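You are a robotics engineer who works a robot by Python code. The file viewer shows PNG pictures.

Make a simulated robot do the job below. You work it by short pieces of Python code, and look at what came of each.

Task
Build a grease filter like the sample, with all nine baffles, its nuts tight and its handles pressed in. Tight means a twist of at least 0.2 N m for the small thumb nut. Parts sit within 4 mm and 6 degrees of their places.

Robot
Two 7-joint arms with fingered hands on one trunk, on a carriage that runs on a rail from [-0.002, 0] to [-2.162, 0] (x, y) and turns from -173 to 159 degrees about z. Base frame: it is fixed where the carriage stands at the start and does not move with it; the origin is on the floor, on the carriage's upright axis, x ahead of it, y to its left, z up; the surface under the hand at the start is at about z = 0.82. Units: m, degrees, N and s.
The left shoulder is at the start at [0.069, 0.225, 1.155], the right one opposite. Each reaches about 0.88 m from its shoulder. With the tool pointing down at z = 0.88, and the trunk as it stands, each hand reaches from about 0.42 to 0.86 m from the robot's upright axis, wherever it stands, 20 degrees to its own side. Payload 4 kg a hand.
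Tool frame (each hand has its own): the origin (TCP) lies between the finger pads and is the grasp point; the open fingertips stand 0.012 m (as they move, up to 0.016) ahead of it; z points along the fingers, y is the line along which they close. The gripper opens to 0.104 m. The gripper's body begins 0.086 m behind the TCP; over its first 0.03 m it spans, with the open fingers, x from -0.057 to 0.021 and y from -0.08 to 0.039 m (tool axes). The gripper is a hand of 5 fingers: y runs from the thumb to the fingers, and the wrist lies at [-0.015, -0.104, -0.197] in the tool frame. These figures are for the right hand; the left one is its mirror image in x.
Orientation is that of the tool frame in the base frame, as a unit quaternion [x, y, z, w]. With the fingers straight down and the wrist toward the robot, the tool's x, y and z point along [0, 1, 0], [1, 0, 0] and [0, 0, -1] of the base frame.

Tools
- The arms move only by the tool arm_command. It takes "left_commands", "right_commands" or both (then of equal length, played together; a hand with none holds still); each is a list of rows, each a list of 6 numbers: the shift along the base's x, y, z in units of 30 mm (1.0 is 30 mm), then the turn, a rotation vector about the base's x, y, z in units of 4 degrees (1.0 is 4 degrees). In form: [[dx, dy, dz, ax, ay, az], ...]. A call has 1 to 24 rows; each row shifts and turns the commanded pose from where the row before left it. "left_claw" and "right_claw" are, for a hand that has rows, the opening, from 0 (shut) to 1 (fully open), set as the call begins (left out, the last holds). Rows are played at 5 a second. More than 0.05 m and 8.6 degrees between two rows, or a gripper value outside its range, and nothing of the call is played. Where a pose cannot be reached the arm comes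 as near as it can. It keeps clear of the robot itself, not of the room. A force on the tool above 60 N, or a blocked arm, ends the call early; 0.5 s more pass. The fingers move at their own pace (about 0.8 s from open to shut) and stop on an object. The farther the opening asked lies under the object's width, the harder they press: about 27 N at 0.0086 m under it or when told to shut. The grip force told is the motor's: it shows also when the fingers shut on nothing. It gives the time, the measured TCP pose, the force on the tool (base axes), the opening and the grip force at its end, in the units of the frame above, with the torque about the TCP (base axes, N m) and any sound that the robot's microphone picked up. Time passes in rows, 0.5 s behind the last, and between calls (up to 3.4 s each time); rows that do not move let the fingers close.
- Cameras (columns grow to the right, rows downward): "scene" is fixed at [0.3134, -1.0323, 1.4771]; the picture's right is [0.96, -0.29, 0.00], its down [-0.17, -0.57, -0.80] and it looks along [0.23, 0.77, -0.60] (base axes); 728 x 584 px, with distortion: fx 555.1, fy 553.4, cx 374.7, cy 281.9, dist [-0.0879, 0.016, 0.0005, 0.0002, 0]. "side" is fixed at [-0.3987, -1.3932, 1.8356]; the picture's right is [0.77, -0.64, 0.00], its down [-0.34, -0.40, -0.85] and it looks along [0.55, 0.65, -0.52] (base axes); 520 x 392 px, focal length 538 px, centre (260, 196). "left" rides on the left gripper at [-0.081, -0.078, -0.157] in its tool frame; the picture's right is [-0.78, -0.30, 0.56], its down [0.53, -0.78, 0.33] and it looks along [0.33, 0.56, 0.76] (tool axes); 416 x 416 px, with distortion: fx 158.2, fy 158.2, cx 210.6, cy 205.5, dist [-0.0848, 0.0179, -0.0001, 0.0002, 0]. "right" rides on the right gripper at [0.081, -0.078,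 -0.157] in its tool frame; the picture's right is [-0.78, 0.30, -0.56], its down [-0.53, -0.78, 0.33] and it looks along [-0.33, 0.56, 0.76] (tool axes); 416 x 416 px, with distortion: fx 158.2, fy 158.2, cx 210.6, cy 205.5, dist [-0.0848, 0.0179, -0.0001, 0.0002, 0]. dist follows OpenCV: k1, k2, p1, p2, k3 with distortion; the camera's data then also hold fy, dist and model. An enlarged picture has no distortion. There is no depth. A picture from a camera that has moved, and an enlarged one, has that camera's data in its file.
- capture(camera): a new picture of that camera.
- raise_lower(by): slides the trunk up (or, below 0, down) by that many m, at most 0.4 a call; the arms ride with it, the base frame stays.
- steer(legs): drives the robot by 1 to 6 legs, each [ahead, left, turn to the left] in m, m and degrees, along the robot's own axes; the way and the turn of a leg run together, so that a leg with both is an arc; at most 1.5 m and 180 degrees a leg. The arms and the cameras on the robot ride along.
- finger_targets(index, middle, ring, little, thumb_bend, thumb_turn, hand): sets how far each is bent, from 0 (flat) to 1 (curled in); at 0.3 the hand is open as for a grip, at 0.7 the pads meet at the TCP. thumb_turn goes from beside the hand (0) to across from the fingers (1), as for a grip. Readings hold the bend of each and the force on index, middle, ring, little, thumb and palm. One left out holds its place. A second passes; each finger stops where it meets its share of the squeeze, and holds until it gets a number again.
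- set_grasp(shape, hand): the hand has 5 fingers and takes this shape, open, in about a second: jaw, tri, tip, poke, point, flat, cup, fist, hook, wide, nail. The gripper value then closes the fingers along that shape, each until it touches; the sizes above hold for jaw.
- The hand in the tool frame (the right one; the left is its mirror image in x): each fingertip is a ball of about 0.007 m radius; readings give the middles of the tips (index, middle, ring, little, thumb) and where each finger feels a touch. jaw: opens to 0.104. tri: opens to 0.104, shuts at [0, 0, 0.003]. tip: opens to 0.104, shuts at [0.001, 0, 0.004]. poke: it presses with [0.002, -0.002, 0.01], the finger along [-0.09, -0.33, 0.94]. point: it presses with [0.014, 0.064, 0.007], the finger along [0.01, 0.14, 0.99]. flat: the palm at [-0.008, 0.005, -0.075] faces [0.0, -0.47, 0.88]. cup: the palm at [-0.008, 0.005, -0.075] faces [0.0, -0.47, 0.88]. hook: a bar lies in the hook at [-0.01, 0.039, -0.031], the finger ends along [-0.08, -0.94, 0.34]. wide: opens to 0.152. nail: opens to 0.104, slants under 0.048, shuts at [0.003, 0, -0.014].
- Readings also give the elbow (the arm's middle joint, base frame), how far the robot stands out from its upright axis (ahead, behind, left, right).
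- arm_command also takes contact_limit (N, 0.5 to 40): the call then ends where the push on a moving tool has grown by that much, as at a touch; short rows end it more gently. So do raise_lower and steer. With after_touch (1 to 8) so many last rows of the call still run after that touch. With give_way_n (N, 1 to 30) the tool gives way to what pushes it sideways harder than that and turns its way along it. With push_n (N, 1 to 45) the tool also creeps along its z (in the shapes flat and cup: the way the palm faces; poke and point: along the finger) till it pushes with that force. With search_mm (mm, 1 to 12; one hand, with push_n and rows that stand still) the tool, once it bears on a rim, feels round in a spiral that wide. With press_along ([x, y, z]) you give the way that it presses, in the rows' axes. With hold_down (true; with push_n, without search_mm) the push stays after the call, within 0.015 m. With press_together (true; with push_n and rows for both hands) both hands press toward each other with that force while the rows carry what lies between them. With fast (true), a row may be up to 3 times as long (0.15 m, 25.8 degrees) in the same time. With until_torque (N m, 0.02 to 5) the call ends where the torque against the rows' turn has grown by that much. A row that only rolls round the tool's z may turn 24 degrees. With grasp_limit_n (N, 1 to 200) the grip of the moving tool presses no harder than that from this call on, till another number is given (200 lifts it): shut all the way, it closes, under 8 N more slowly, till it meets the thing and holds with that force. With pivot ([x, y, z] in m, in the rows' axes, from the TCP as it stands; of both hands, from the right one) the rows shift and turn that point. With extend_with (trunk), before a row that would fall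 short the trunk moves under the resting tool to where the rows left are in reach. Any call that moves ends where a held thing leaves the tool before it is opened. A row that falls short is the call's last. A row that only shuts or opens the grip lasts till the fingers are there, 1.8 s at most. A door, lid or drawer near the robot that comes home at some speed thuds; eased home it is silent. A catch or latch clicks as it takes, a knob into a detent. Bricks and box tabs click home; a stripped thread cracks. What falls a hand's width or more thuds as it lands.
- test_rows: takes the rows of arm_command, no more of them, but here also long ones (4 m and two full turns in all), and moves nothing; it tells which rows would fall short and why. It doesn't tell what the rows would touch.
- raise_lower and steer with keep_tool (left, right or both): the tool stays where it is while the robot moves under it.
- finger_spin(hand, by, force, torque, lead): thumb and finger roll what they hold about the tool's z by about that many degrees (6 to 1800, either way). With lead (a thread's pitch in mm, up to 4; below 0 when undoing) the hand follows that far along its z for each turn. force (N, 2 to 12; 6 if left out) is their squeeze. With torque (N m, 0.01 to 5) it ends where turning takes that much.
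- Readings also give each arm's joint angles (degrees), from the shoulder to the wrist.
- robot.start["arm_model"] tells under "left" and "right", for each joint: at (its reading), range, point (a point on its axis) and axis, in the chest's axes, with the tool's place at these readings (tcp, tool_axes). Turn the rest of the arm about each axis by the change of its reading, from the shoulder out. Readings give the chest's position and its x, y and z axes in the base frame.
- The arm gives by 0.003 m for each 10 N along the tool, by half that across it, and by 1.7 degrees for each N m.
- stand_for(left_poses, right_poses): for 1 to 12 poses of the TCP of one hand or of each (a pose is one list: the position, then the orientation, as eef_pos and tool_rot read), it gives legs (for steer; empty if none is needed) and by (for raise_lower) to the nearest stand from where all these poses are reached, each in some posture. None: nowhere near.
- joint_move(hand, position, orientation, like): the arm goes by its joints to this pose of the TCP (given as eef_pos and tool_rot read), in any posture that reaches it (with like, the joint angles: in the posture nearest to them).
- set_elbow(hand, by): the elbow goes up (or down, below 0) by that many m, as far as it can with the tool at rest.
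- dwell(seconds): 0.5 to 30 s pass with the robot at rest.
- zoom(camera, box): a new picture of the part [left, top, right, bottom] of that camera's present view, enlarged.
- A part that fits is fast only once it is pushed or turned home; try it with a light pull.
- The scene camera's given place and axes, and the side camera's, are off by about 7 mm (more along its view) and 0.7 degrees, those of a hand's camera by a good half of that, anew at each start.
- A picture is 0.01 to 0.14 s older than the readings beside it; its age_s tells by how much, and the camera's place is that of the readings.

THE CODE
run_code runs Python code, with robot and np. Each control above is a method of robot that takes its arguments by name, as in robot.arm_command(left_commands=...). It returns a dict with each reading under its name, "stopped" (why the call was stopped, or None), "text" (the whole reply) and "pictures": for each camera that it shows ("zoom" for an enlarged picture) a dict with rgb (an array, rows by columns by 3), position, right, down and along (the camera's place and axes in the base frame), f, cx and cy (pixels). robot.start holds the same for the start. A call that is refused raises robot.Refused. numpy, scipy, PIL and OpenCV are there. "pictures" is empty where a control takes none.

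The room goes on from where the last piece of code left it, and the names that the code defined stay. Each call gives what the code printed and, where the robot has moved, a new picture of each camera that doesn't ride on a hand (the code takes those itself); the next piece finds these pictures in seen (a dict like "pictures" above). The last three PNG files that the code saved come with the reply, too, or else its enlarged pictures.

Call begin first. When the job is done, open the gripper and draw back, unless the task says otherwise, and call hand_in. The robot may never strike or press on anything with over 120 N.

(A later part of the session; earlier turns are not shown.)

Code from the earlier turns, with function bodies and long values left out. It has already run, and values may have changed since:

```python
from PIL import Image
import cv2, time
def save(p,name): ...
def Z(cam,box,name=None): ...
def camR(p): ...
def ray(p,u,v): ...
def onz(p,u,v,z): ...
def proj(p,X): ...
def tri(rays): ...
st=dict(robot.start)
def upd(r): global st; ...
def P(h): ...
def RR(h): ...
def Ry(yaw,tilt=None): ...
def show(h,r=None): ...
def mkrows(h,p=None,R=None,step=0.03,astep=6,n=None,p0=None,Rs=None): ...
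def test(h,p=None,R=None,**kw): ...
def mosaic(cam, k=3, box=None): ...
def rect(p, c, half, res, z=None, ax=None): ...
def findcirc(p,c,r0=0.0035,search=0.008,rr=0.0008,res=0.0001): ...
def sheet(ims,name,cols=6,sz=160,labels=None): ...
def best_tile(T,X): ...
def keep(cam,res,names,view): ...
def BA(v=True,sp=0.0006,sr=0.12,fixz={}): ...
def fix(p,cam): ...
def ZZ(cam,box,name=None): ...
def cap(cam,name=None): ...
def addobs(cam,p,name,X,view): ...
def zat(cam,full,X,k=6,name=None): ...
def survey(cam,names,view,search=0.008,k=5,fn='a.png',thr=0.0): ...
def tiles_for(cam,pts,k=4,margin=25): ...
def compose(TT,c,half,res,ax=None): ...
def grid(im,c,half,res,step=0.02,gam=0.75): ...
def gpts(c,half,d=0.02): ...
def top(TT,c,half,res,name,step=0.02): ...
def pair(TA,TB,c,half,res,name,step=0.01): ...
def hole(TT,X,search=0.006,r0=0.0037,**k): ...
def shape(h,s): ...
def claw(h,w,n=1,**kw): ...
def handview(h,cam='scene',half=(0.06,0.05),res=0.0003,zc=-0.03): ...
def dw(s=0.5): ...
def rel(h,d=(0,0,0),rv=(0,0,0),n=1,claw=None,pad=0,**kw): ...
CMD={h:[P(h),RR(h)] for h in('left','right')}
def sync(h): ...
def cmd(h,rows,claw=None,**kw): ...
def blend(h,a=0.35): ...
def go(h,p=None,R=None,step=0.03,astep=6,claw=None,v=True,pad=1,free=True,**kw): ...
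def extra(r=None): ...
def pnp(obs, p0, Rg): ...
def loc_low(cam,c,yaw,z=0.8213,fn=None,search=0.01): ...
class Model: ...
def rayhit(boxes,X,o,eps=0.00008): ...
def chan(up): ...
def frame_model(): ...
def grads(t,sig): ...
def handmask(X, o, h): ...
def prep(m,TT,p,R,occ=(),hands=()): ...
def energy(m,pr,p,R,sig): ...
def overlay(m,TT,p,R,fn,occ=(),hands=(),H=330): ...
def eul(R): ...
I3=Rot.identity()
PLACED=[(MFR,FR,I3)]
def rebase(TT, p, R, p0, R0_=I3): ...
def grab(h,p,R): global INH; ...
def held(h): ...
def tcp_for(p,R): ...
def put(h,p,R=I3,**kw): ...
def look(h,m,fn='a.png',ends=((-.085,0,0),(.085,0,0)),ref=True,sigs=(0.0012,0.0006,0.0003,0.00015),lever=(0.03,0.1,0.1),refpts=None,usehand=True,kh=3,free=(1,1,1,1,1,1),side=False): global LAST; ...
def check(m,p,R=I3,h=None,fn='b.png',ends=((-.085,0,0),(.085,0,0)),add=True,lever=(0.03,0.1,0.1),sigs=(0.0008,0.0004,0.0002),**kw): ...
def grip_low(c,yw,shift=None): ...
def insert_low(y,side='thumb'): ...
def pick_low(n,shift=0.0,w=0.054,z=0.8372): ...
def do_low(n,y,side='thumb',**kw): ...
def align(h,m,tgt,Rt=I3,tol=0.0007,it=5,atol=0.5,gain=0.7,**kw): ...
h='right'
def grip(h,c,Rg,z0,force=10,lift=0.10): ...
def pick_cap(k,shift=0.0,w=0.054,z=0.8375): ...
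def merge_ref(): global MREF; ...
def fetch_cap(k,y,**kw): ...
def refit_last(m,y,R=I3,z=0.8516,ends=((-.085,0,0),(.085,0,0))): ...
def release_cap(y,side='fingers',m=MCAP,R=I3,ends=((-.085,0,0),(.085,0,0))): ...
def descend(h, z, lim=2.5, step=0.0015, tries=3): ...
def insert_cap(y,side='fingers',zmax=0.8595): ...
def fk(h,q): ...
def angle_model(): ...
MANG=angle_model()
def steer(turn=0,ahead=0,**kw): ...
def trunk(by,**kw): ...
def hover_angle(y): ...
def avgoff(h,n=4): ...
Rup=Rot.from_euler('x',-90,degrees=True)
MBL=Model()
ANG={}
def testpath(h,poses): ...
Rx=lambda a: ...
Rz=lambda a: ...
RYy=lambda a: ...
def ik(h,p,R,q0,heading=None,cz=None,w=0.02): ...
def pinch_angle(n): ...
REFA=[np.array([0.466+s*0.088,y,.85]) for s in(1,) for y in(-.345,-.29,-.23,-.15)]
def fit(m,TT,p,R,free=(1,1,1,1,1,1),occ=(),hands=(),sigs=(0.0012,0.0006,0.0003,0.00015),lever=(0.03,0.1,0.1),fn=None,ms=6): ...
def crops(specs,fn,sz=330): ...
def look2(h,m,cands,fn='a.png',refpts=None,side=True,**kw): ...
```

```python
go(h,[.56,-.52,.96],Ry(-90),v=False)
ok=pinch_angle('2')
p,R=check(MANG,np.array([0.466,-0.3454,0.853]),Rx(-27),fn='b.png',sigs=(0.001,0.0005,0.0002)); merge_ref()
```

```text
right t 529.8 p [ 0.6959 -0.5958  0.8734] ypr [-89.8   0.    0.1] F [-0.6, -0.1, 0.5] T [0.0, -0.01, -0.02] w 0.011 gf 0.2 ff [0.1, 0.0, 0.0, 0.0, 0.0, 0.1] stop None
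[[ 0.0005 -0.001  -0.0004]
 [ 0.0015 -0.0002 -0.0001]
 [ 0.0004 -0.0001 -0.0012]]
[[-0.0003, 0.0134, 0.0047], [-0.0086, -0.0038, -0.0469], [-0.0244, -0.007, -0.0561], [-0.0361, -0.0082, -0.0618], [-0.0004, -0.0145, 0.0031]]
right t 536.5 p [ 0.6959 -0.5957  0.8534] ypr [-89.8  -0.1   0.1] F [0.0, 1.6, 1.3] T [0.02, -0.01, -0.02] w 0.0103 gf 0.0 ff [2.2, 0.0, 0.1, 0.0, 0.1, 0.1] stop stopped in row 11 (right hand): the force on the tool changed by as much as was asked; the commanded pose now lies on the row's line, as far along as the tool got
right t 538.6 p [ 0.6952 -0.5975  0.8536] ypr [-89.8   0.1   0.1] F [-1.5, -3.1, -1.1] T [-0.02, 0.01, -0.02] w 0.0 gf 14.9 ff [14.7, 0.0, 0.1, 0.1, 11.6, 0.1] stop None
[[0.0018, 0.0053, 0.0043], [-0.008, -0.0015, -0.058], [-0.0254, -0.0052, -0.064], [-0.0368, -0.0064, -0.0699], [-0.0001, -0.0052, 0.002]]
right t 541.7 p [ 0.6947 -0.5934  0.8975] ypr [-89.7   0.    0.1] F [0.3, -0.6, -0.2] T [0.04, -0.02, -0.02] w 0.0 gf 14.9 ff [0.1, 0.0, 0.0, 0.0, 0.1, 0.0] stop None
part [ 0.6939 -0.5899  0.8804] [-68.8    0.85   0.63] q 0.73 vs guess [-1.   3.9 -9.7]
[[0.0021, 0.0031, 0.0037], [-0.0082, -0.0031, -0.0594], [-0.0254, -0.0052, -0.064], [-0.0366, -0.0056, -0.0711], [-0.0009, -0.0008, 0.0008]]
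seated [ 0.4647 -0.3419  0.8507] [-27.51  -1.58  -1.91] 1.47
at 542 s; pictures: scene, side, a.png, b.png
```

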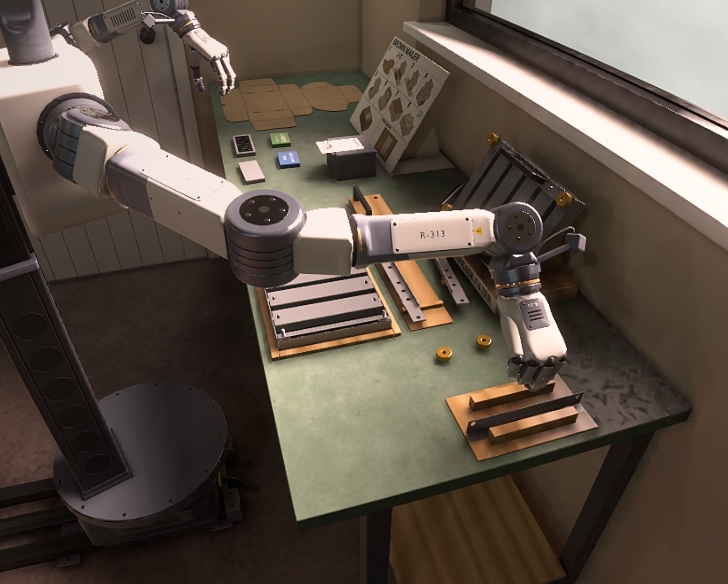

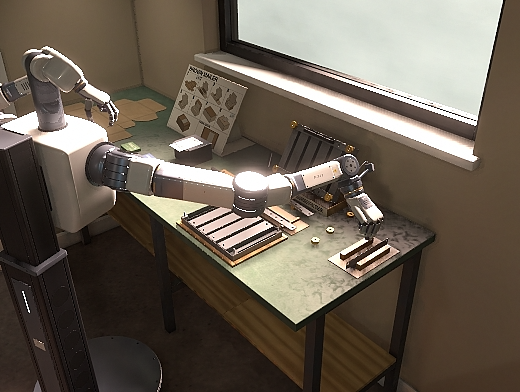

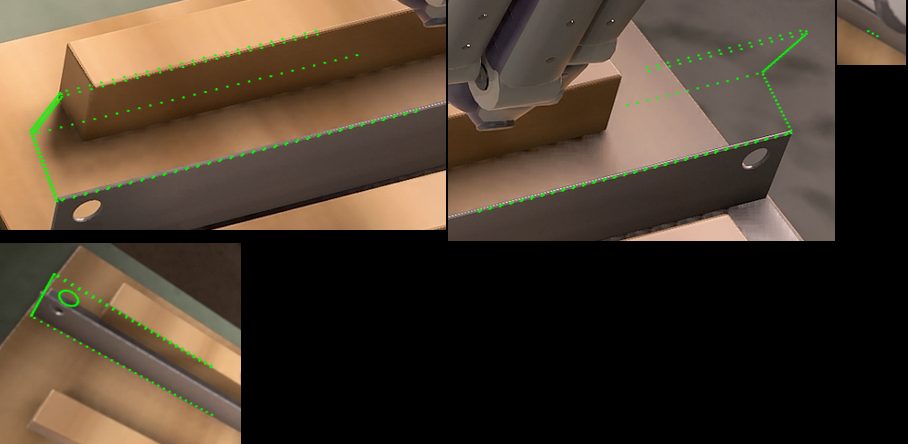

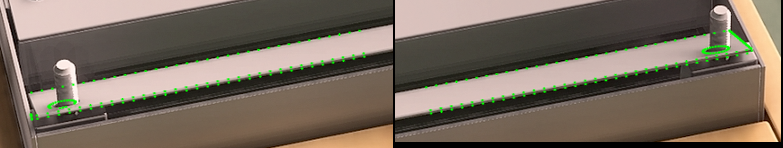

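```python
PLACED[-1]=(MANG,np.array([0.466,-0.3452,0.853]),Rx(-27.5)); merge_ref()
claw(h,0.014,3)
pg,Rg=ANG['2']
TT=tiles_for('scene',[pg+[s*.085,0,0] for s in(-1,1)],k=6,margin=70)+tiles_for(h,[pg+[.07,0,0]],k=3)
p,R,q=fit(MANG,TT,pg,Rup,occ=[(MBL,np.zeros(3),I3)],hands=[h],sigs=(0.002,0.001,0.0004),fn='a.png'); print(p,eul(R*Rup.inv()),q); ANG['2']=(p,R)
```

```text
[ 0.696  -0.596   0.8455] [1.85 0.06 0.19] 0.882006494813067
at 544 s; pictures: scene, side, a.png
```

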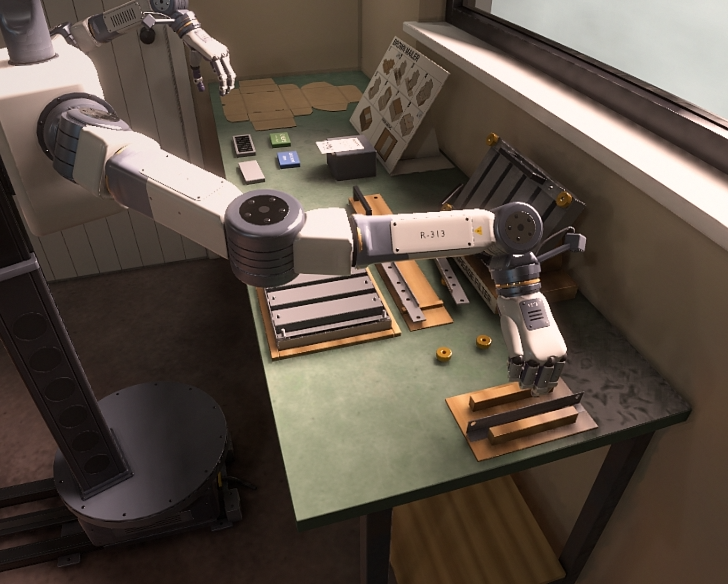

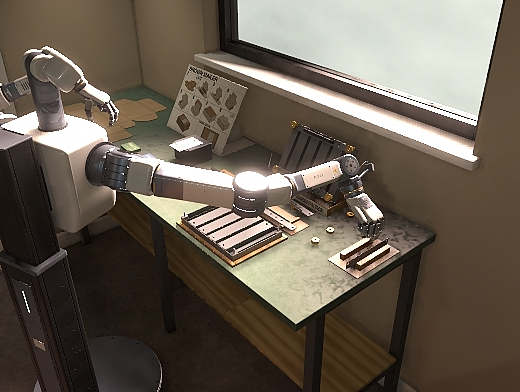

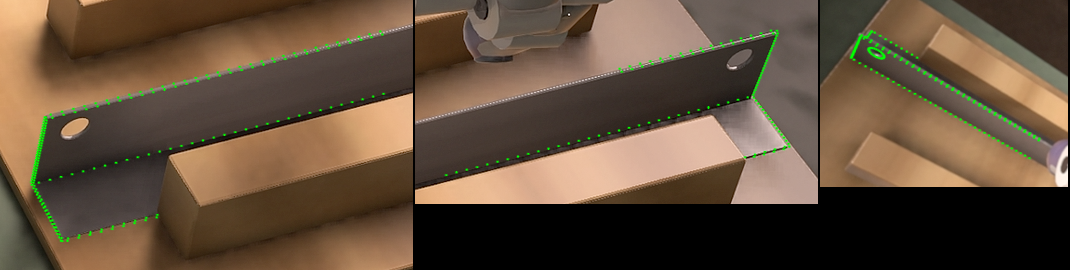

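```python
p,R=ANG['2']; p=np.array([0.6958,-0.5962,0.846])
claw(h,0.007,3)
go(h,[p[0],p[1]+0.0008,0.868],Ry(-90),step=0.015); o=avgoff(h,3); print(st['right_fingertips'])
r=go(h,np.array([p[0],p[1]+0.0008,0.8505])-o,step=0.0015,contact_limit=2.5,free=False)
if r['stopped']:
    CMD[h][0]=np.array([p[0],p[1]+0.0008,P(h)[2]])-o
    claw(h,0.003,3); r=go(h,np.array([p[0],p[1]+0.0015,0.8505])-o,step=0.001,contact_limit=2.5,free=False)
crops([('scene',P(h),0.03),('right',P(h),0.03)],'b.png')
```

```text
right t 546.4 p [ 0.6946 -0.5951  0.8666] ypr [-89.8   0.    0.1] F [-0.3, 0.0, -0.1] T [-0.02, 0.01, -0.03] w 0.0074 gf 0.1 ff [0.1, 0.1, 0.1, 0.0, 0.0, 0.0] stop None
[[ 0.001   0.0007  0.0006]
 [-0.0003  0.0013  0.0002]
 [-0.0003  0.0002  0.0004]]
[[0.0013, 0.0108, 0.0041], [-0.0094, -0.0042, -0.0468], [-0.0253, -0.007, -0.0565], [-0.0369, -0.0086, -0.0624], [0.0006, -0.0114, 0.0033]]
right t 552.9 p [ 0.694  -0.5958  0.8518] ypr [-89.5   0.    0.1] F [0.6, 1.7, 0.8] T [-0.03, 0.04, -0.04] w 0.0082 gf 0.0 ff [1.6, 0.1, 0.1, 0.0, 0.1, 0.0] stop None
at 553 s; pictures: scene, side, b.png
```

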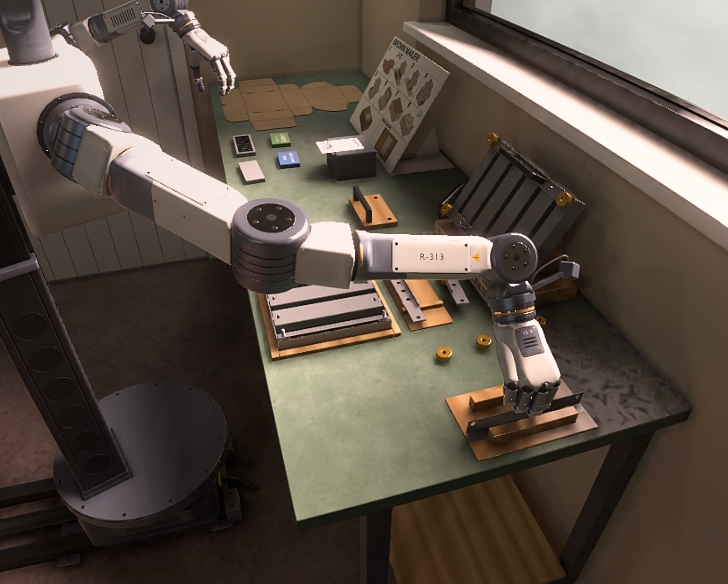

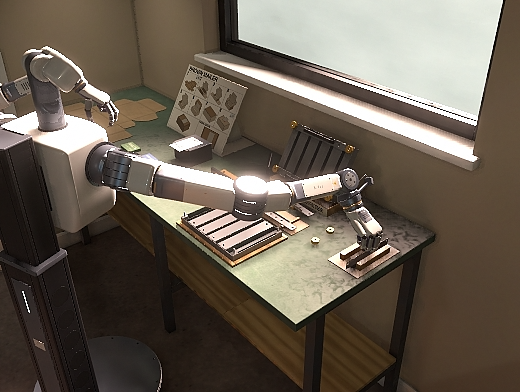

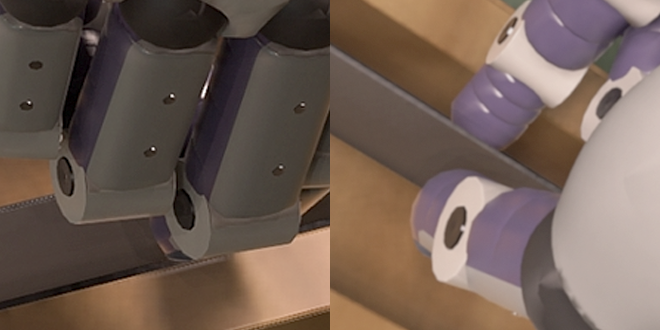

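```python
go(h,CMD[h][0]+[0.0005,0.0012,-0.0003],free=False,v=False,pad=0)
claw(h,0.0,4,grasp_limit_n=15); show(h); print(st['right_fingertips'])
grab(h,p+[0,0.0015,0],Rup)
go(h,CMD[h][0]+[0,0.004,0.0015],step=0.0015,free=False); go(h,CMD[h][0]+[0,0.002,0.04],step=0.006); dw()
grab(h,held(h)[0]+[0,0.002,0],Rz(6)*Rx(-83))
look(h,MANG,ref=False,sigs=(0.002,0.001,0.0005,0.0003)); print(st['right_fingertips'])
```

```text
right t 555.1 p [ 0.6937 -0.5955  0.8499] ypr [-89.8   0.    0.1] F [-1.4, -1.8, 0.4] T [-0.04, 0.04, -0.03] w 0.0 gf 15.2 ff [14.5, 0.0, 0.0, 0.1, 12.3, 0.1] stop None
[[0.002, 0.0042, 0.0041], [-0.0084, -0.0039, -0.0526], [-0.025, -0.0069, -0.0608], [-0.0357, -0.0083, -0.067], [0.0011, -0.005, 0.0017]]
right t 556.1 p [ 0.6942 -0.5949  0.8507] ypr [-90.1   0.1  -0.2] F [-1.7, -7.8, -1.2] T [-0.07, 0.02, -0.01] w 0.0 gf 15.5 ff [16.4, 0.0, 0.0, 0.1, 9.4, 0.0] stop None
right t 557.9 p [ 0.6979 -0.5895  0.8941] ypr [-89.8   0.   -0. ] F [0.1, 0.5, -0.1] T [-0.02, -0.02, 0.02] w 0.0 gf 14.6 ff [0.0, 0.0, 0.0, 0.0, 0.0, 0.0] stop None
part [ 0.6941 -0.5893  0.8798] [-68.98   0.73   0.59] q 0.72 vs guess [-2.3 -2.4 -8.7]
[[0.0018, 0.0022, 0.0027], [-0.0091, -0.0022, -0.0584], [-0.0243, -0.0043, -0.0652], [-0.0374, -0.0059, -0.0693], [-0.0031, 0.0008, 0.0003]]
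at 558 s; pictures: scene, side, a.png
```

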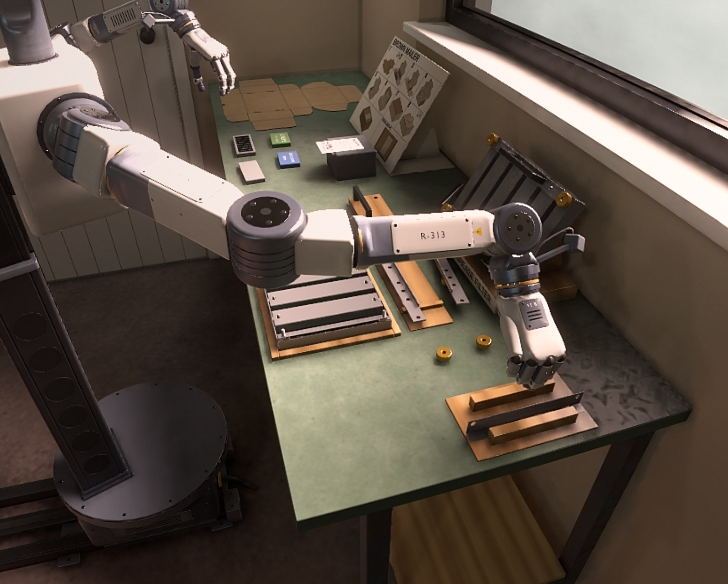

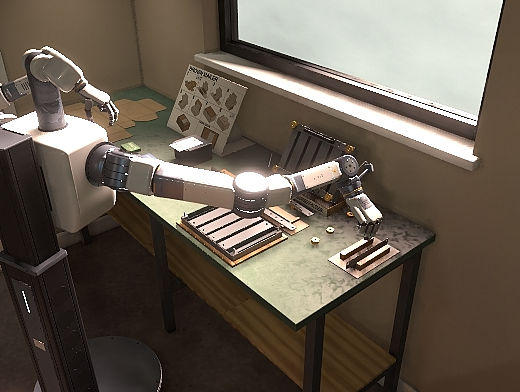

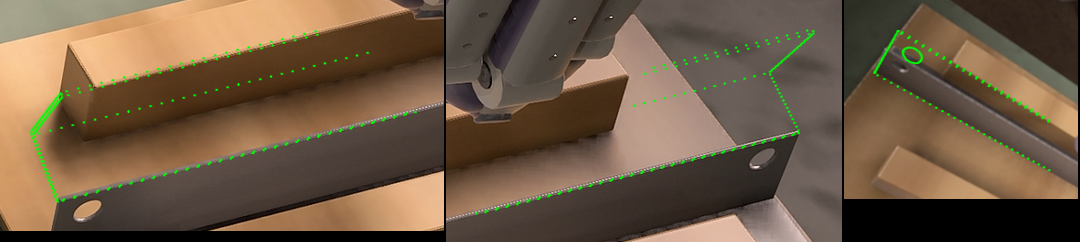

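```python
claw(h,0.007,3,grasp_limit_n=20)
crops([('scene',[0.625,-0.612,0.83],0.02),('scene',[0.765,-0.612,0.83],0.02),('right',[0.765,-0.61,0.83],0.02)],'a.png')
go(h,[p[0],p[1]+0.001,0.868],Ry(-90),step=0.015); o=avgoff(h,2)
r=go(h,np.array([p[0],p[1]+0.001,0.8505])-o,step=0.0015,contact_limit=3.5,free=False)
claw(h,0.0,4,grasp_limit_n=20); show(h)
for i in range(10):
    rel(h,[0,0.001,-0.0001],pad=2); F=st['right_wrist_force']; print(i,P(h),F,st['right_finger forces'],st['right_fingertips'][0],st['right_fingertips'][4])
    if F[1]<-18 or (i>2 and F[1]>-1.5): break
crops([('scene',[0.625,-0.612,0.83],0.02),('scene',[0.765,-0.612,0.83],0.02),('right',[0.765,-0.61,0.83],0.02)],'b.png')
```

```text
right t 560.5 p [ 0.6938 -0.5955  0.8677] ypr [-89.8   0.    0.1] F [-0.7, -0.9, -1.2] T [0.02, 0.01, 0.03] w 0.0062 gf 0.1 ff [0.1, 0.1, 0.0, 0.1, 0.0, 0.0] stop None
[[ 0.0001  0.0013  0.0006]
 [-0.0007  0.     -0.0011]]
right t 566.2 p [ 0.6973 -0.595   0.852 ] ypr [-89.7   0.   -0. ] F [0.9, 0.6, 1.2] T [0.01, 0.0, 0.02] w 0.0071 gf 0.1 ff [0.4, 0.1, 0.0, 0.0, 0.0, 0.0] stop None
right t 568.3 p [ 0.6961 -0.5938  0.8504] ypr [-89.8   0.1  -0. ] F [-1.4, -1.3, -1.5] T [-0.04, 0.03, -0.01] w 0.0011 gf 20.1 ff [17.3, 0.0, 0.0, 0.1, 15.7, 0.0] stop None
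0 [ 0.6963 -0.5936  0.8505] [-2.4, -3.8, -2.3] [17.9, 0.0, 0.1, 0.0, 14.8, 0.0] [0.0016, 0.0059, 0.004] [0.0, -0.0038, 0.002]
1 [ 0.6955 -0.5944  0.8498] [-0.1, -5.3, -1.4] [19.6, 0.0, 0.0, 0.1, 14.3, 0.1] [0.0017, 0.0069, 0.0038] [-0.0003, -0.0027, 0.0019]
2 [ 0.6954 -0.5942  0.85  ] [0.8, -6.1, 0.7] [19.8, 0.0, 0.1, 0.1, 13.8, 0.0] [0.0017, 0.0069, 0.0038] [0.0007, -0.0027, 0.0011]
3 [ 0.6954 -0.5939  0.8498] [0.2, -7.2, 0.0] [20.3, 0.0, 0.0, 0.0, 13.3, 0.0] [0.0017, 0.0069, 0.0038] [0.0007, -0.0027, 0.0011]
4 [ 0.6946 -0.593   0.8503] [0.7, -8.4, -0.2] [21.5, 0.0, 0.1, 0.0, 13.0, 0.0] [0.0021, 0.0078, 0.0039] [0.0013, -0.0015, 0.0016]
5 [ 0.6945 -0.5925  0.8504] [0.1, -9.0, -0.3] [21.9, 0.0, 0.0, 0.0, 11.6, 0.0] [0.0021, 0.0078, 0.0039] [0.0013, -0.0015, 0.0016]
6 [ 0.6948 -0.5921  0.8516] [-0.2, -10.4, -0.6] [22.0, 0.0, 0.1, 0.1, 11.5, 0.0] [0.0021, 0.0078, 0.0039] [0.0013, -0.0015, 0.0016]
7 [ 0.6947 -0.592   0.8517] [2.5, -13.5, 0.2] [24.6, 0.1, 0.0, 0.0, 11.2, 0.1] [0.0005, 0.008, 0.004] [0.0013, -0.0015, 0.0016]
8 [ 0.6947 -0.592   0.8517] [3.0, -13.2, 0.4] [24.4, 0.1, 0.0, 0.0, 11.2, 0.0] [0.0005, 0.008, 0.004] [0.0013, -0.0015, 0.0016]
!! off by [-0.0016 -0.0059  0.0018]
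9 [ 0.6945 -0.5918  0.8515] [3.3, -14.2, 0.4] [24.6, 0.0, 0.1, 0.0, 10.3, 0.0] [0.0005, 0.008, 0.004] [0.0002, -0.0006, 0.0015]
at 575 s; pictures: scene, side, a.png, b.png
```

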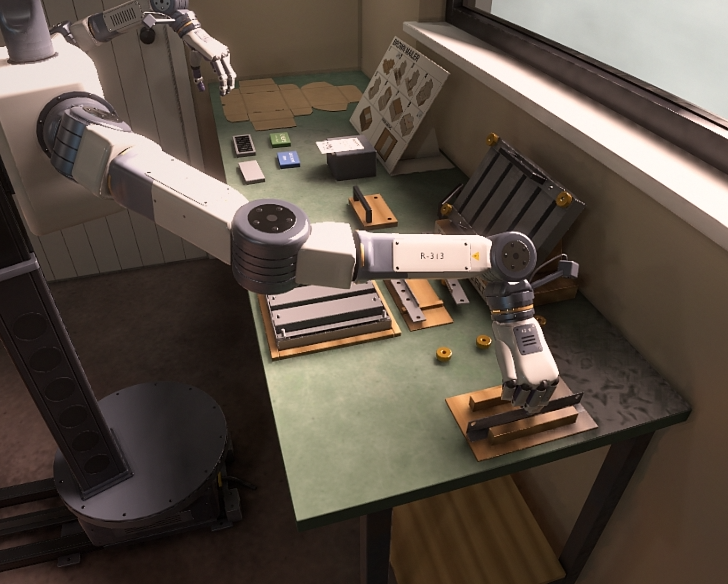

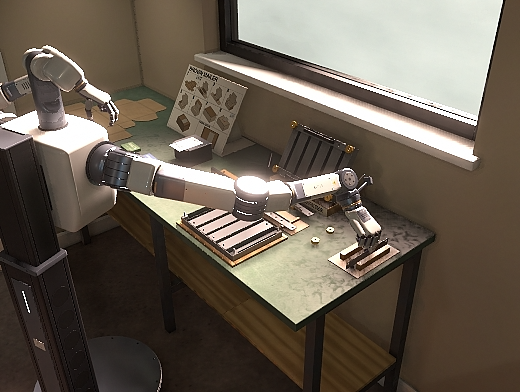

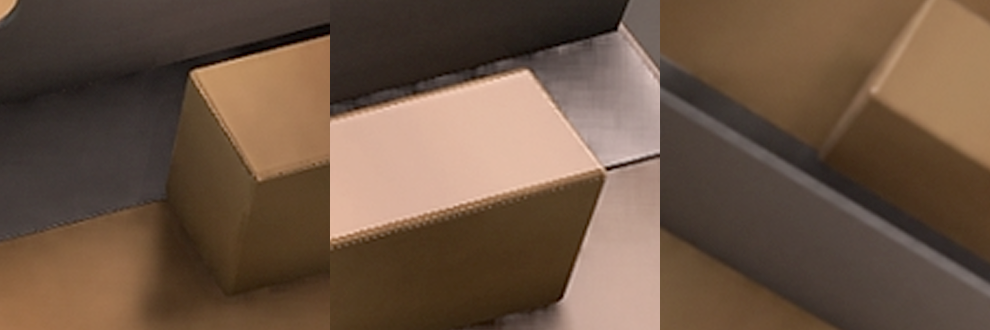

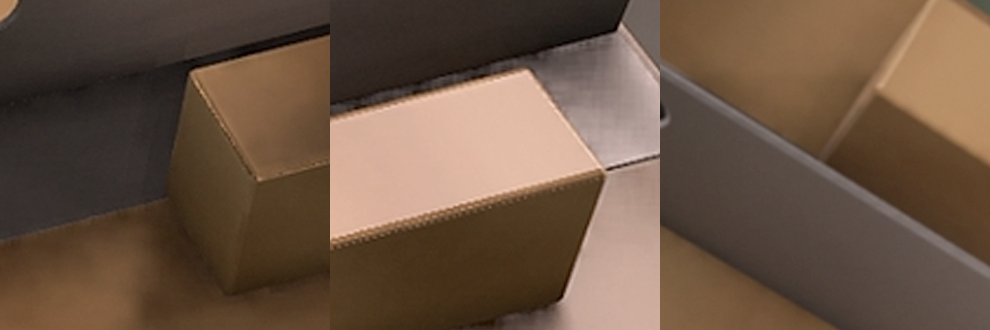

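```python
f=cap('scene'); Xs=[np.array([0.605,-0.598,0.84]),np.array([0.785,-0.598,0.84])]
A=[zat('scene',f,X,6) for X in Xs]
go(h,CMD[h][0]+[0,-0.0095,0.001],step=0.002,free=False); dw(); show(h)
B=[zat('scene',f,X,6) for X in Xs]
def shift(a,b,X,r=22):
    u,v=proj(a,X)[0].astype(int); g=lambda t:cv2.cvtColor(t['rgb'],cv2.COLOR_RGB2GRAY).astype(np.float32)[v-r:v+r,u-r:u+r]
    W=np.eye(2,3,dtype=np.float32); cc,W=cv2.findTransformECC(g(a),g(b),W,cv2.MOTION_TRANSLATION); return np.round(W[:,2]*np.linalg.norm(X-a['position'])/a['f']*1e3,3),round(cc,3)
for i,x in enumerate((0.608,0.784)): print(shift(A[i],B[i],np.array([x,-0.597,0.846])))
print(shift(A[0],B[0],np.array([0.625,-0.6285,0.847])))
claw(h,0.008,3); go(h,CMD[h][0]+[0,0,0.03],step=0.008)
```

```text
right t 576.6 p [ 0.6967 -0.5959  0.8504] ypr [-89.9  -0.   -0.1] F [-1.4, -3.3, -0.4] T [-0.02, 0.04, -0.05] w 0.0002 gf 19.8 ff [18.6, 0.1, 0.0, 0.0, 14.7, 0.0] stop None
right t 577.1 p [ 0.6967 -0.5959  0.8505] ypr [-89.9  -0.   -0.1] F [-0.8, -4.5, 0.5] T [-0.03, 0.01, -0.02] w 0.0002 gf 20.2 ff [18.8, 0.0, 0.0, 0.1, 15.1, 0.0] stop None
(array([-0.006, -0.006]), 0.999)
(array([0.002, 0.003]), 1.0)
(array([-0.002, -0.12 ]), 0.985)
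right t 580.8 p [ 0.6959 -0.5939  0.8813] ypr [-89.8  -0.   -0.1] F [0.4, -0.1, 0.1] T [-0.03, 0.02, 0.01] w 0.0054 gf 0.0 ff [0.1, 0.0, 0.0, 0.0, 0.0, 0.0] stop None
at 581 s; pictures: scene, side, 1481_zoom.png, 1484_zoom.png, 1485_zoom.png
```

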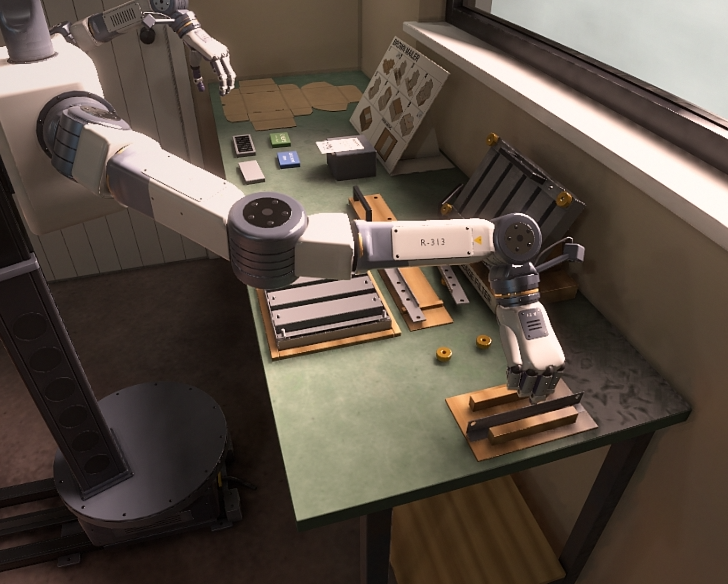

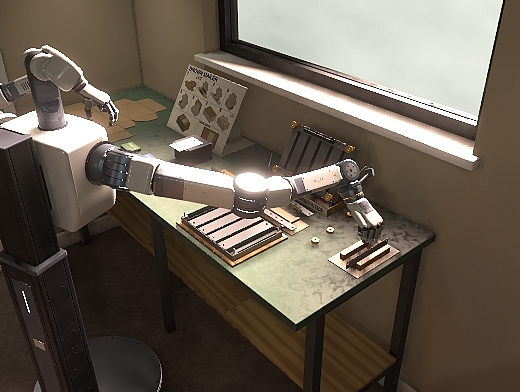

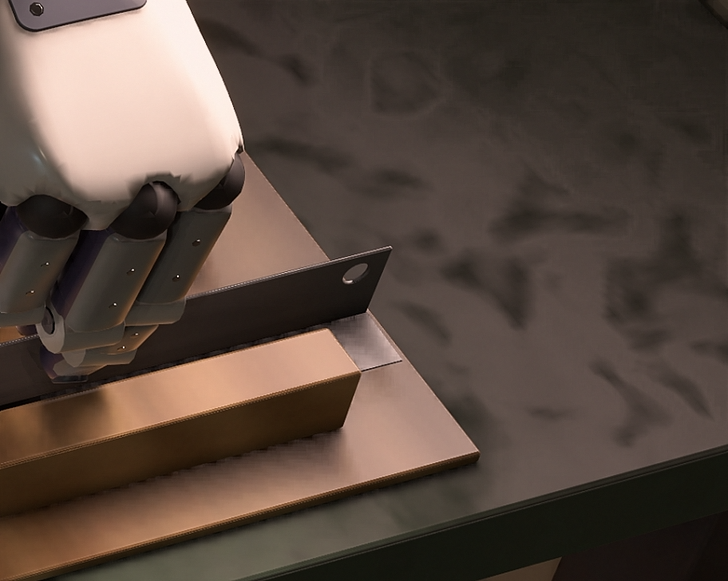

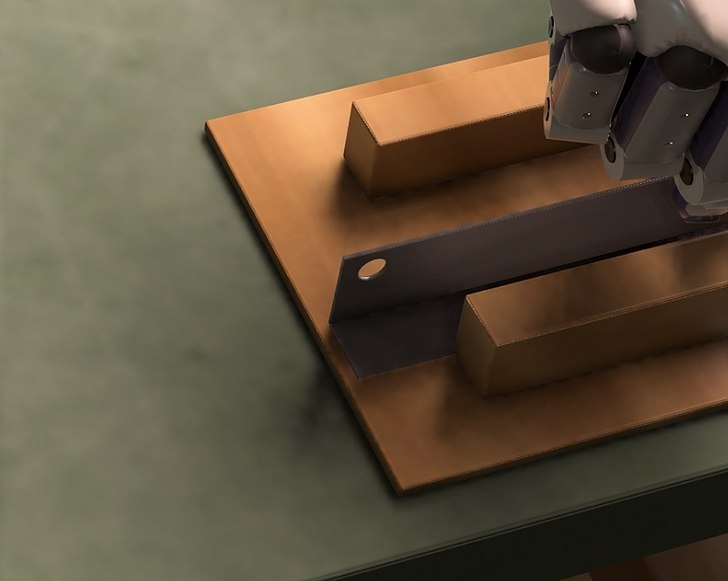

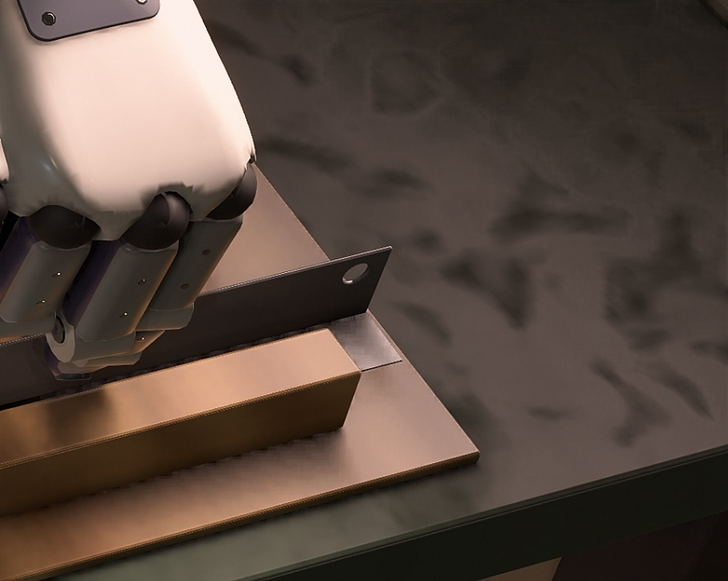

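```python
def park_view():
    go(h,[CMD[h][0][0],CMD[h][0][1],max(0.90,CMD[h][0][2])],v=False); go(h,[0.66,-0.53,0.96],Ry(-90),v=False)
def snap(): return [zat('scene',f,X,6) for X in Xs]
def moved(A,B):
    print('near hole',shift(A[0],B[0],np.array([0.608,-0.597,0.846])),'near flange corner',shift(A[0],B[0],np.array([0.599,-0.614,0.827]),14),'far hole',shift(A[1],B[1],np.array([0.784,-0.597,0.846])),'far fl',shift(A[1],B[1],np.array([0.792,-0.614,0.827]),14))
park_view(); S_0=snap()
go(h,[0.610,-0.5965,0.88],Ry(-90),claw=0.012/0.104,grasp_limit_n=200)
r=go(h,[0.610,-0.5965,0.843],step=0.002,contact_limit=3,free=False)
claw(h,0.0,4); show(h); print(st['right_fingertips'])
for i in range(12):
    rel(h,[0,0.002,0],pad=2); F=st['right_wrist_force']; print(i,P(h),F,st['right_finger forces'],st['right_fingertips'][0],st['right_fingertips'][4])
    if F[1]<-27 or (i>2 and F[1]>-3): break
n=i+1
dw(20); show(h)
rel(h,[0,-0.002*n,0],n=6,pad=1); claw(h,0.012,3); show(h); sync(h)
park_view(); S_1=snap(); moved(S_0,S_1); save(S_1[0],'a.png')
```

```text
right t 584.6 p [ 0.6096 -0.5952  0.8814] ypr [-90.6   0.   -0.1] F [0.2, -0.2, 0.4] T [0.02, 0.02, -0.01] w 0.0087 gf 0.1 ff [0.0, 0.0, 0.0, 0.0, 0.1, 0.1] stop None
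right t 588.7 p [ 0.611  -0.5966  0.8414] ypr [-90.6   0.   -0.1] F [0.6, -0.4, 0.7] T [-0.01, 0.02, -0.02] w 0.0087 gf 0.0 ff [0.1, 0.0, 0.0, 0.1, 0.1, 0.1] stop None
right t 590.2 p [ 0.6102 -0.5966  0.8425] ypr [-90.7   0.   -0.2] F [-0.9, -0.5, 0.0] T [-0.05, 0.01, -0.05] w 0.0 gf 27.2 ff [25.6, 0.0, 0.0, 0.1, 25.0, 0.1] stop None
[[0.0018, 0.0043, 0.0034], [-0.0079, -0.0032, -0.0551], [-0.0251, -0.0075, -0.0618], [-0.0358, -0.0068, -0.0682], [-0.0003, -0.0057, 0.0019]]
0 [ 0.6101 -0.5962  0.8426] [1.6, -4.4, 0.0] [27.2, 0.0, 0.0, 0.1, 23.5, 0.0] [0.0018, 0.0043, 0.0034] [0.0002, -0.0047, 0.0012]
1 [ 0.6086 -0.5958  0.8418] [0.8, -5.6, 0.3] [28.7, 0.0, 0.0, 0.0, 23.0, 0.0] [0.0018, 0.0043, 0.0034] [0.0002, -0.0047, 0.0012]
!! off by [-0.001  -0.0068 -0.0016]
2 [ 0.609  -0.5973  0.8414] [0.8, -7.1, 0.7] [30.1, 0.0, 0.1, 0.0, 22.4, 0.1] [0.002, 0.0063, 0.0035] [-0.0001, -0.004, 0.0015]
!! off by [-0.0008 -0.0063 -0.0007]
3 [ 0.6092 -0.5948  0.8423] [0.6, -9.6, -0.1] [31.0, 0.1, 0.0, 0.0, 21.0, 0.0] [0.002, 0.0057, 0.0053] [-0.0002, -0.003, 0.0018]
!! off by [-0.0007 -0.0071 -0.0015]
4 [ 0.6093 -0.5936  0.8415] [2.0, -13.0, -0.8] [31.5, 0.0, 0.1, 0.0, 18.8, 0.0] [0.0011, 0.0057, 0.005] [-0.0002, -0.003, 0.0018]
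!! off by [ 0.0001 -0.0083 -0.001 ]
5 [ 0.6101 -0.5928  0.842 ] [2.0, -14.3, -0.1] [31.6, 0.0, 0.0, 0.0, 16.8, 0.1] [0.0017, 0.0071, 0.0051] [0.0003, -0.0013, 0.0019]
!! off by [ 0.0008 -0.0087 -0.0005]
6 [ 0.6108 -0.5912  0.8425] [2.3, -14.5, 0.2] [30.4, 0.0, 0.0, 0.0, 14.8, 0.0] [0.0017, 0.0087, 0.0059] [0.0004, 0.0007, 0.0012]
!! off by [-0.0015 -0.0092  0.0009]
7 [ 0.6085 -0.5897  0.8439] [5.3, -15.4, 0.3] [29.9, 0.0, 0.1, 0.1, 14.0, 0.0] [0.0007, 0.0107, 0.0058] [-0.0002, 0.0013, -0.0003]
!! off by [-0.0006 -0.0097  0.002 ]
8 [ 0.6094 -0.5882  0.845 ] [3.3, -15.2, 0.7] [30.3, 0.0, 0.0, 0.1, 21.6, 0.0] [0.0001, 0.0134, 0.0064] [0.0001, 0.006, -0.0015]
!! off by [-0.0007 -0.0114  0.002 ]
9 [ 0.6093 -0.5879  0.845 ] [3.8, -16.3, -1.1] [30.8, 0.0, 0.0, 0.0, 19.3, 0.0] [0.0001, 0.0134, 0.0064] [0.0003, 0.0055, -0.0015]
!! off by [-0.0006 -0.0127  0.0001]
10 [ 0.6094 -0.5872  0.8431] [4.2, -20.3, 0.2] [31.2, 0.0, 0.1, 0.0, 15.7, 0.1] [0.0015, 0.0137, 0.0058] [0.0011, 0.0062, -0.0024]
!! off by [-0.001  -0.0123  0.0008]
11 [ 0.609  -0.5848  0.8438] [4.1, -21.9, -0.3] [31.4, 0.1, 0.0, 0.0, 13.2, 0.0] [0.0009, 0.0144, 0.0071] [0.0011, 0.0078, -0.0025]
right t 619.7 p [ 0.609  -0.5848  0.8437] ypr [-90.8  -0.1  -1. ] F [4.5, -21.8, -0.9] T [-0.24, -0.03, 0.05] w 0.0 gf 27.3 ff [31.1, 0.0, 0.0, 0.1, 13.5, 0.0] stop None
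right t 623.2 p [ 0.6101 -0.5939  0.8431] ypr [-90.3   0.1   0.1] F [0.9, 0.5, 0.0] T [-0.03, 0.0, 0.02] w 0.0108 gf 0.1 ff [0.1, 0.1, 0.1, 0.1, 0.0, 0.0] stop None
near hole (array([ 0.002, -0.002]), 1.0) near flange corner (array([-0.011, -0.011]), 0.999) far hole (array([-0.004,  0.002]), 1.0) far fl (array([-0.001, -0.001]), 1.0)
at 626 s; pictures: scene, side, a.png
```

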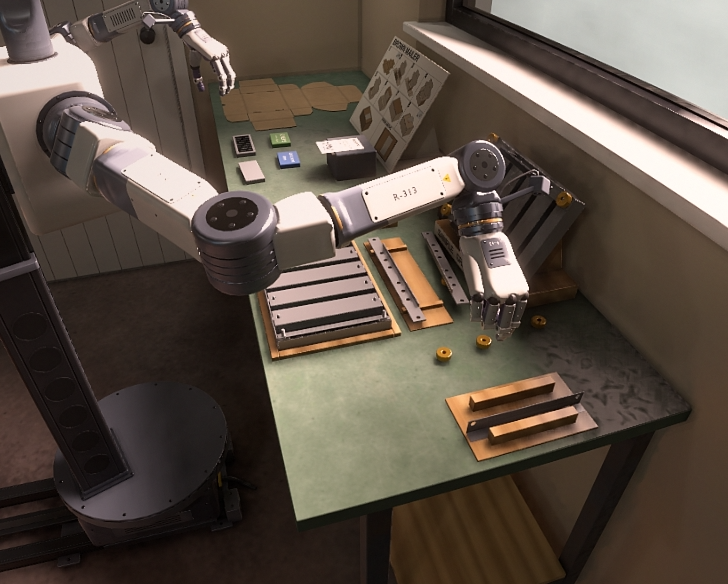

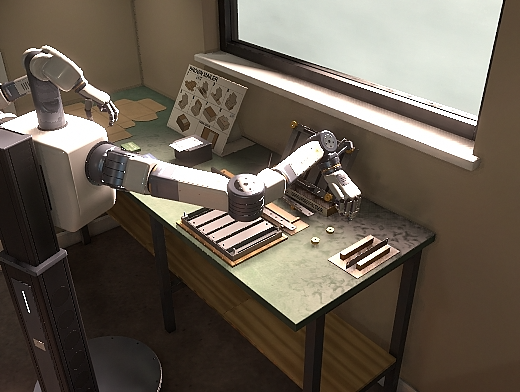

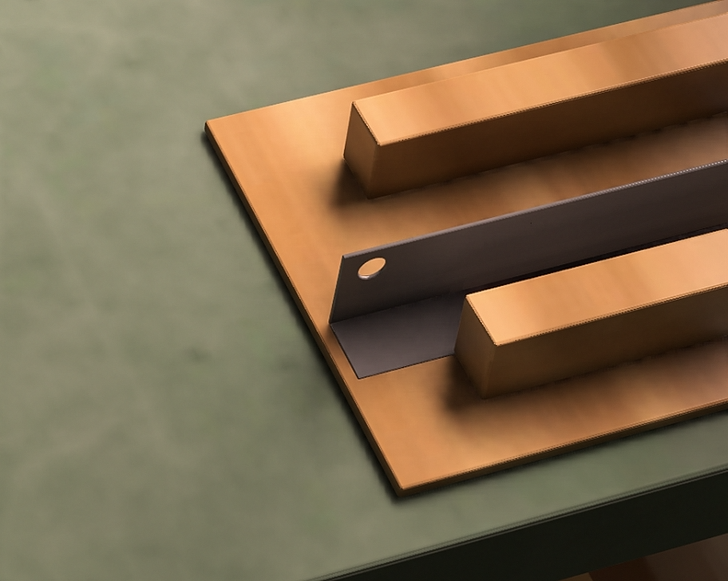

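```python
go(h,[0.695,-0.5955,0.88],Ry(-90),claw=0.007/0.104,grasp_limit_n=200)
r=go(h,[0.695,-0.5955,0.851],step=0.002,contact_limit=3,free=False)
claw(h,0.0,4); show(h); print(st['right_fingertips'])
def moved(A,B):
    print('   near',shift(A[0],B[0],np.array([0.608,-0.597,0.846]),30),'far',shift(A[1],B[1],np.array([0.784,-0.597,0.846]),30))
S_a=snap(); moved(S_0,S_a)
for i in range(7):
    rel(h,[0,-0.002,0],pad=2); F=st['right_wrist_force']; print(i,P(h),F,st['right_finger forces'],st['right_fingertips'][0],st['right_fingertips'][4])
    S_b=snap()
    try: moved(S_0,S_b)
    except Exception as e: print('big move'); break
    if F[1]>22: break
n=i+1; save(S_b[0],'a.png')
```

```text
right t 626.8 p [ 0.6954 -0.5971  0.8805] ypr [-89.9   0.1  -0.1] F [-0.2, 0.3, 0.3] T [-0.04, -0.05, 0.05] w 0.0079 gf 0.2 ff [0.0, 0.0, 0.0, 0.1, 0.0, 0.0] stop None
right t 630.3 p [ 0.6947 -0.5965  0.852 ] ypr [-89.8  -0.1  -0.3] F [0.4, 1.2, 1.8] T [-0.01, 0.0, 0.03] w 0.0081 gf 0.0 ff [2.1, 0.1, 0.0, 0.0, 0.0, 0.1] stop None
right t 632.5 p [ 0.6939 -0.5977  0.8509] ypr [-89.9   0.1  -0.3] F [-3.3, -0.2, 0.2] T [-0.04, 0.02, -0.08] w 0.0 gf 26.9 ff [24.8, 0.0, 0.0, 0.0, 24.6, 0.1] stop None
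[[0.002, 0.0038, 0.0034], [-0.0086, -0.0021, -0.0588], [-0.0254, -0.0054, -0.0647], [-0.0365, -0.0063, -0.0697], [0.0007, -0.0064, 0.0015]]
   near (array([0.023, 0.21 ]), 0.987) far (array([0.007, 0.173]), 0.998)
0 [ 0.6941 -0.598   0.851 ] [-3.0, 2.9, 0.5] [23.3, 0.0, 0.0, 0.0, 25.9, 0.0] [0.0018, 0.0035, 0.0027] [0.0007, -0.0064, 0.0015]
   near (array([0.055, 0.274]), 0.988) far (array([0.056, 0.266]), 0.994)
1 [ 0.6941 -0.5982  0.851 ] [-3.2, 4.8, -0.5] [21.9, 0.1, 0.0, 0.0, 26.8, 0.0] [0.0021, 0.0028, 0.003] [0.0007, -0.0064, 0.0015]
   near (array([0.062, 0.27 ]), 0.989) far (array([0.061, 0.259]), 0.995)
2 [ 0.6942 -0.5973  0.8511] [-5.2, 6.8, -0.2] [20.6, 0.0, 0.0, 0.0, 27.9, 0.0] [0.0021, 0.0028, 0.003] [0.0009, -0.0069, 0.0021]
   near (array([0.063, 0.265]), 0.989) far (array([0.058, 0.261]), 0.995)
3 [ 0.6953 -0.5996  0.8507] [-5.8, 9.5, -0.5] [18.9, 0.0, 0.1, 0.1, 28.2, 0.0] [0.002, 0.0021, 0.0037] [0.0004, -0.0082, 0.0031]
   near (array([0.06 , 0.267]), 0.99) far (array([0.055, 0.261]), 0.996)
4 [ 0.6953 -0.6     0.8513] [-5.5, 11.2, 0.1] [18.1, 0.0, 0.0, 0.1, 29.4, 0.0] [0.0017, 0.0015, 0.0023] [0.0004, -0.0091, 0.0032]
   near (array([0.066, 0.251]), 0.99) far (array([0.051, 0.263]), 0.995)
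!! off by [0.0005 0.0072 0.0005]
5 [ 0.6955 -0.6003  0.8515] [-6.4, 13.5, 0.1] [17.0, 0.1, 0.0, 0.0, 30.4, 0.0] [0.0016, 0.0007, 0.0028] [0.0004, -0.0091, 0.0032]
   near (array([0.065, 0.257]), 0.991) far (array([0.053, 0.261]), 0.995)
!! off by [-0.0009  0.0078  0.0011]
6 [ 0.6941 -0.6017  0.8521] [-7.0, 15.6, 0.6] [16.3, 0.0, 0.0, 0.0, 32.0, 0.0] [0.0023, 0.0002, 0.0021] [0.0, -0.01, 0.003]
   near (array([0.068, 0.245]), 0.993) far (array([0.054, 0.265]), 0.995)
at 638 s; pictures: scene, side, a.png
```

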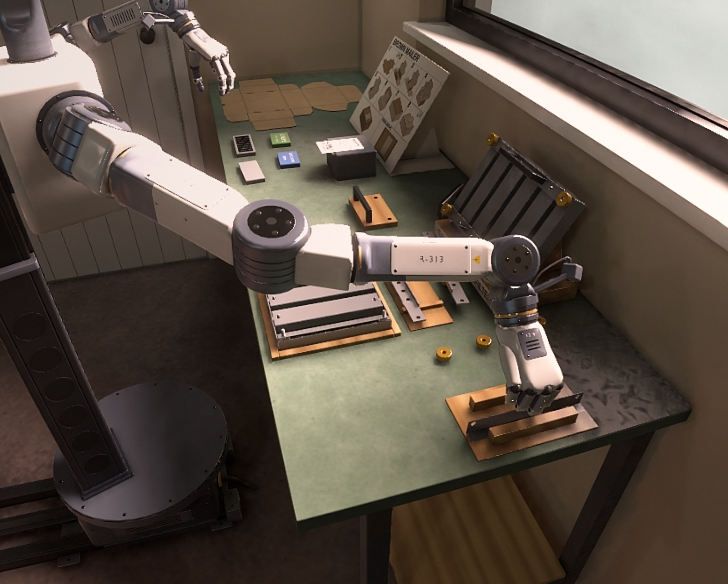

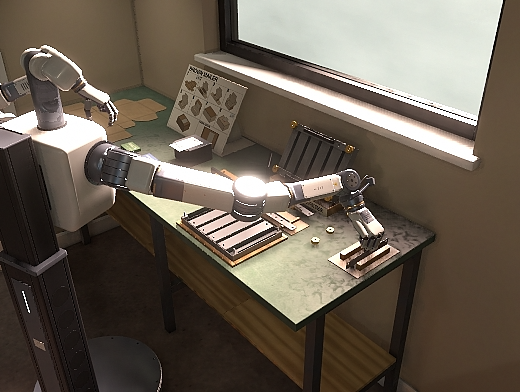

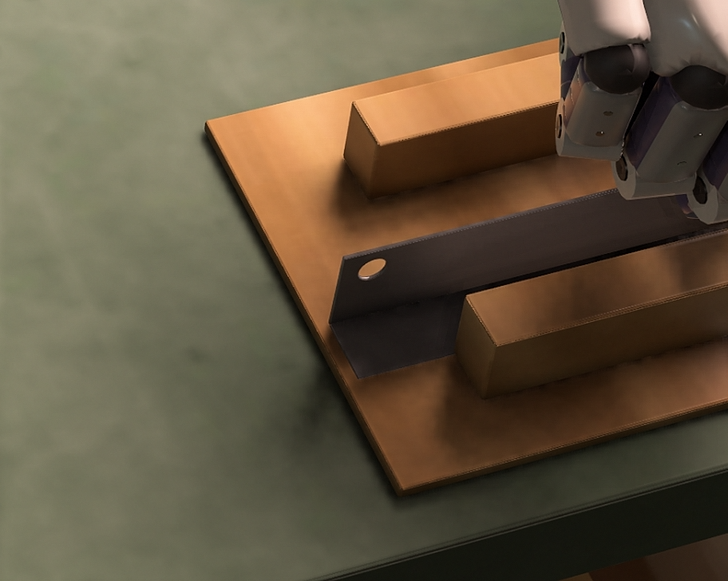

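```python
rel(h,[0,0.002*n,0],n=5,pad=1); show(h); claw(h,0.008,3); sync(h)
park_view(); S_1=snap(); moved(S_0,S_1)
def diffview(A,B,i,X,r=70,k=3):
    u,v=proj(A[i],X)[0].astype(int); g=lambda t:cv2.resize(t['rgb'][v-r:v+r,u-r:u+r],None,fx=k,fy=k,interpolation=cv2.INTER_CUBIC)
    a,b=g(A[i]),g(B[i]); ga=lambda x:(255*(x.mean(2)/255.)**0.6).astype(np.uint8)
    return np.dstack([ga(a),ga(b),ga(b)])
Image.fromarray(np.hstack([diffview(S_0,S_1,0,np.array([0.607,-0.604,0.835])),diffview(S_0,S_1,1,np.array([0.785,-0.604,0.835]))])).save('a.png')
for nm,X,i in(('top corner',[0.599,-0.597,0.853],0),('heel',[0.599,-0.597,0.827],0),('tip',[0.599,-0.614,0.827],0),('far top',[0.793,-0.597,0.853],1),('far heel',[0.793,-0.597,0.827],1),('far tip',[0.793,-0.614,0.827],1)):
    print(nm,shift(S_0[i],S_1[i],np.array(X),14))
```

```text
right t 639.2 p [ 0.6953 -0.5972  0.852 ] ypr [-90.   -0.1  -0.3] F [-3.2, -0.4, -0.1] T [-0.03, 0.0, -0.01] w 0.0 gf 27.0 ff [24.5, 0.0, 0.0, 0.0, 24.1, 0.1] stop None
   near (array([ 0.008, -0.008]), 1.0) far (array([-0.008, -0.008]), 1.0)
top corner (array([ 0.007, -0.015]), 1.0)
heel (array([0.001, 0.008]), 1.0)
tip (array([-0.028, -0.014]), 0.995)
far top (array([-0.006, -0.001]), 0.999)
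far heel (array([-0.007, -0.008]), 1.0)
far tip (array([ 0.001, -0.002]), 1.0)
at 644 s; pictures: scene, side, a.png
```

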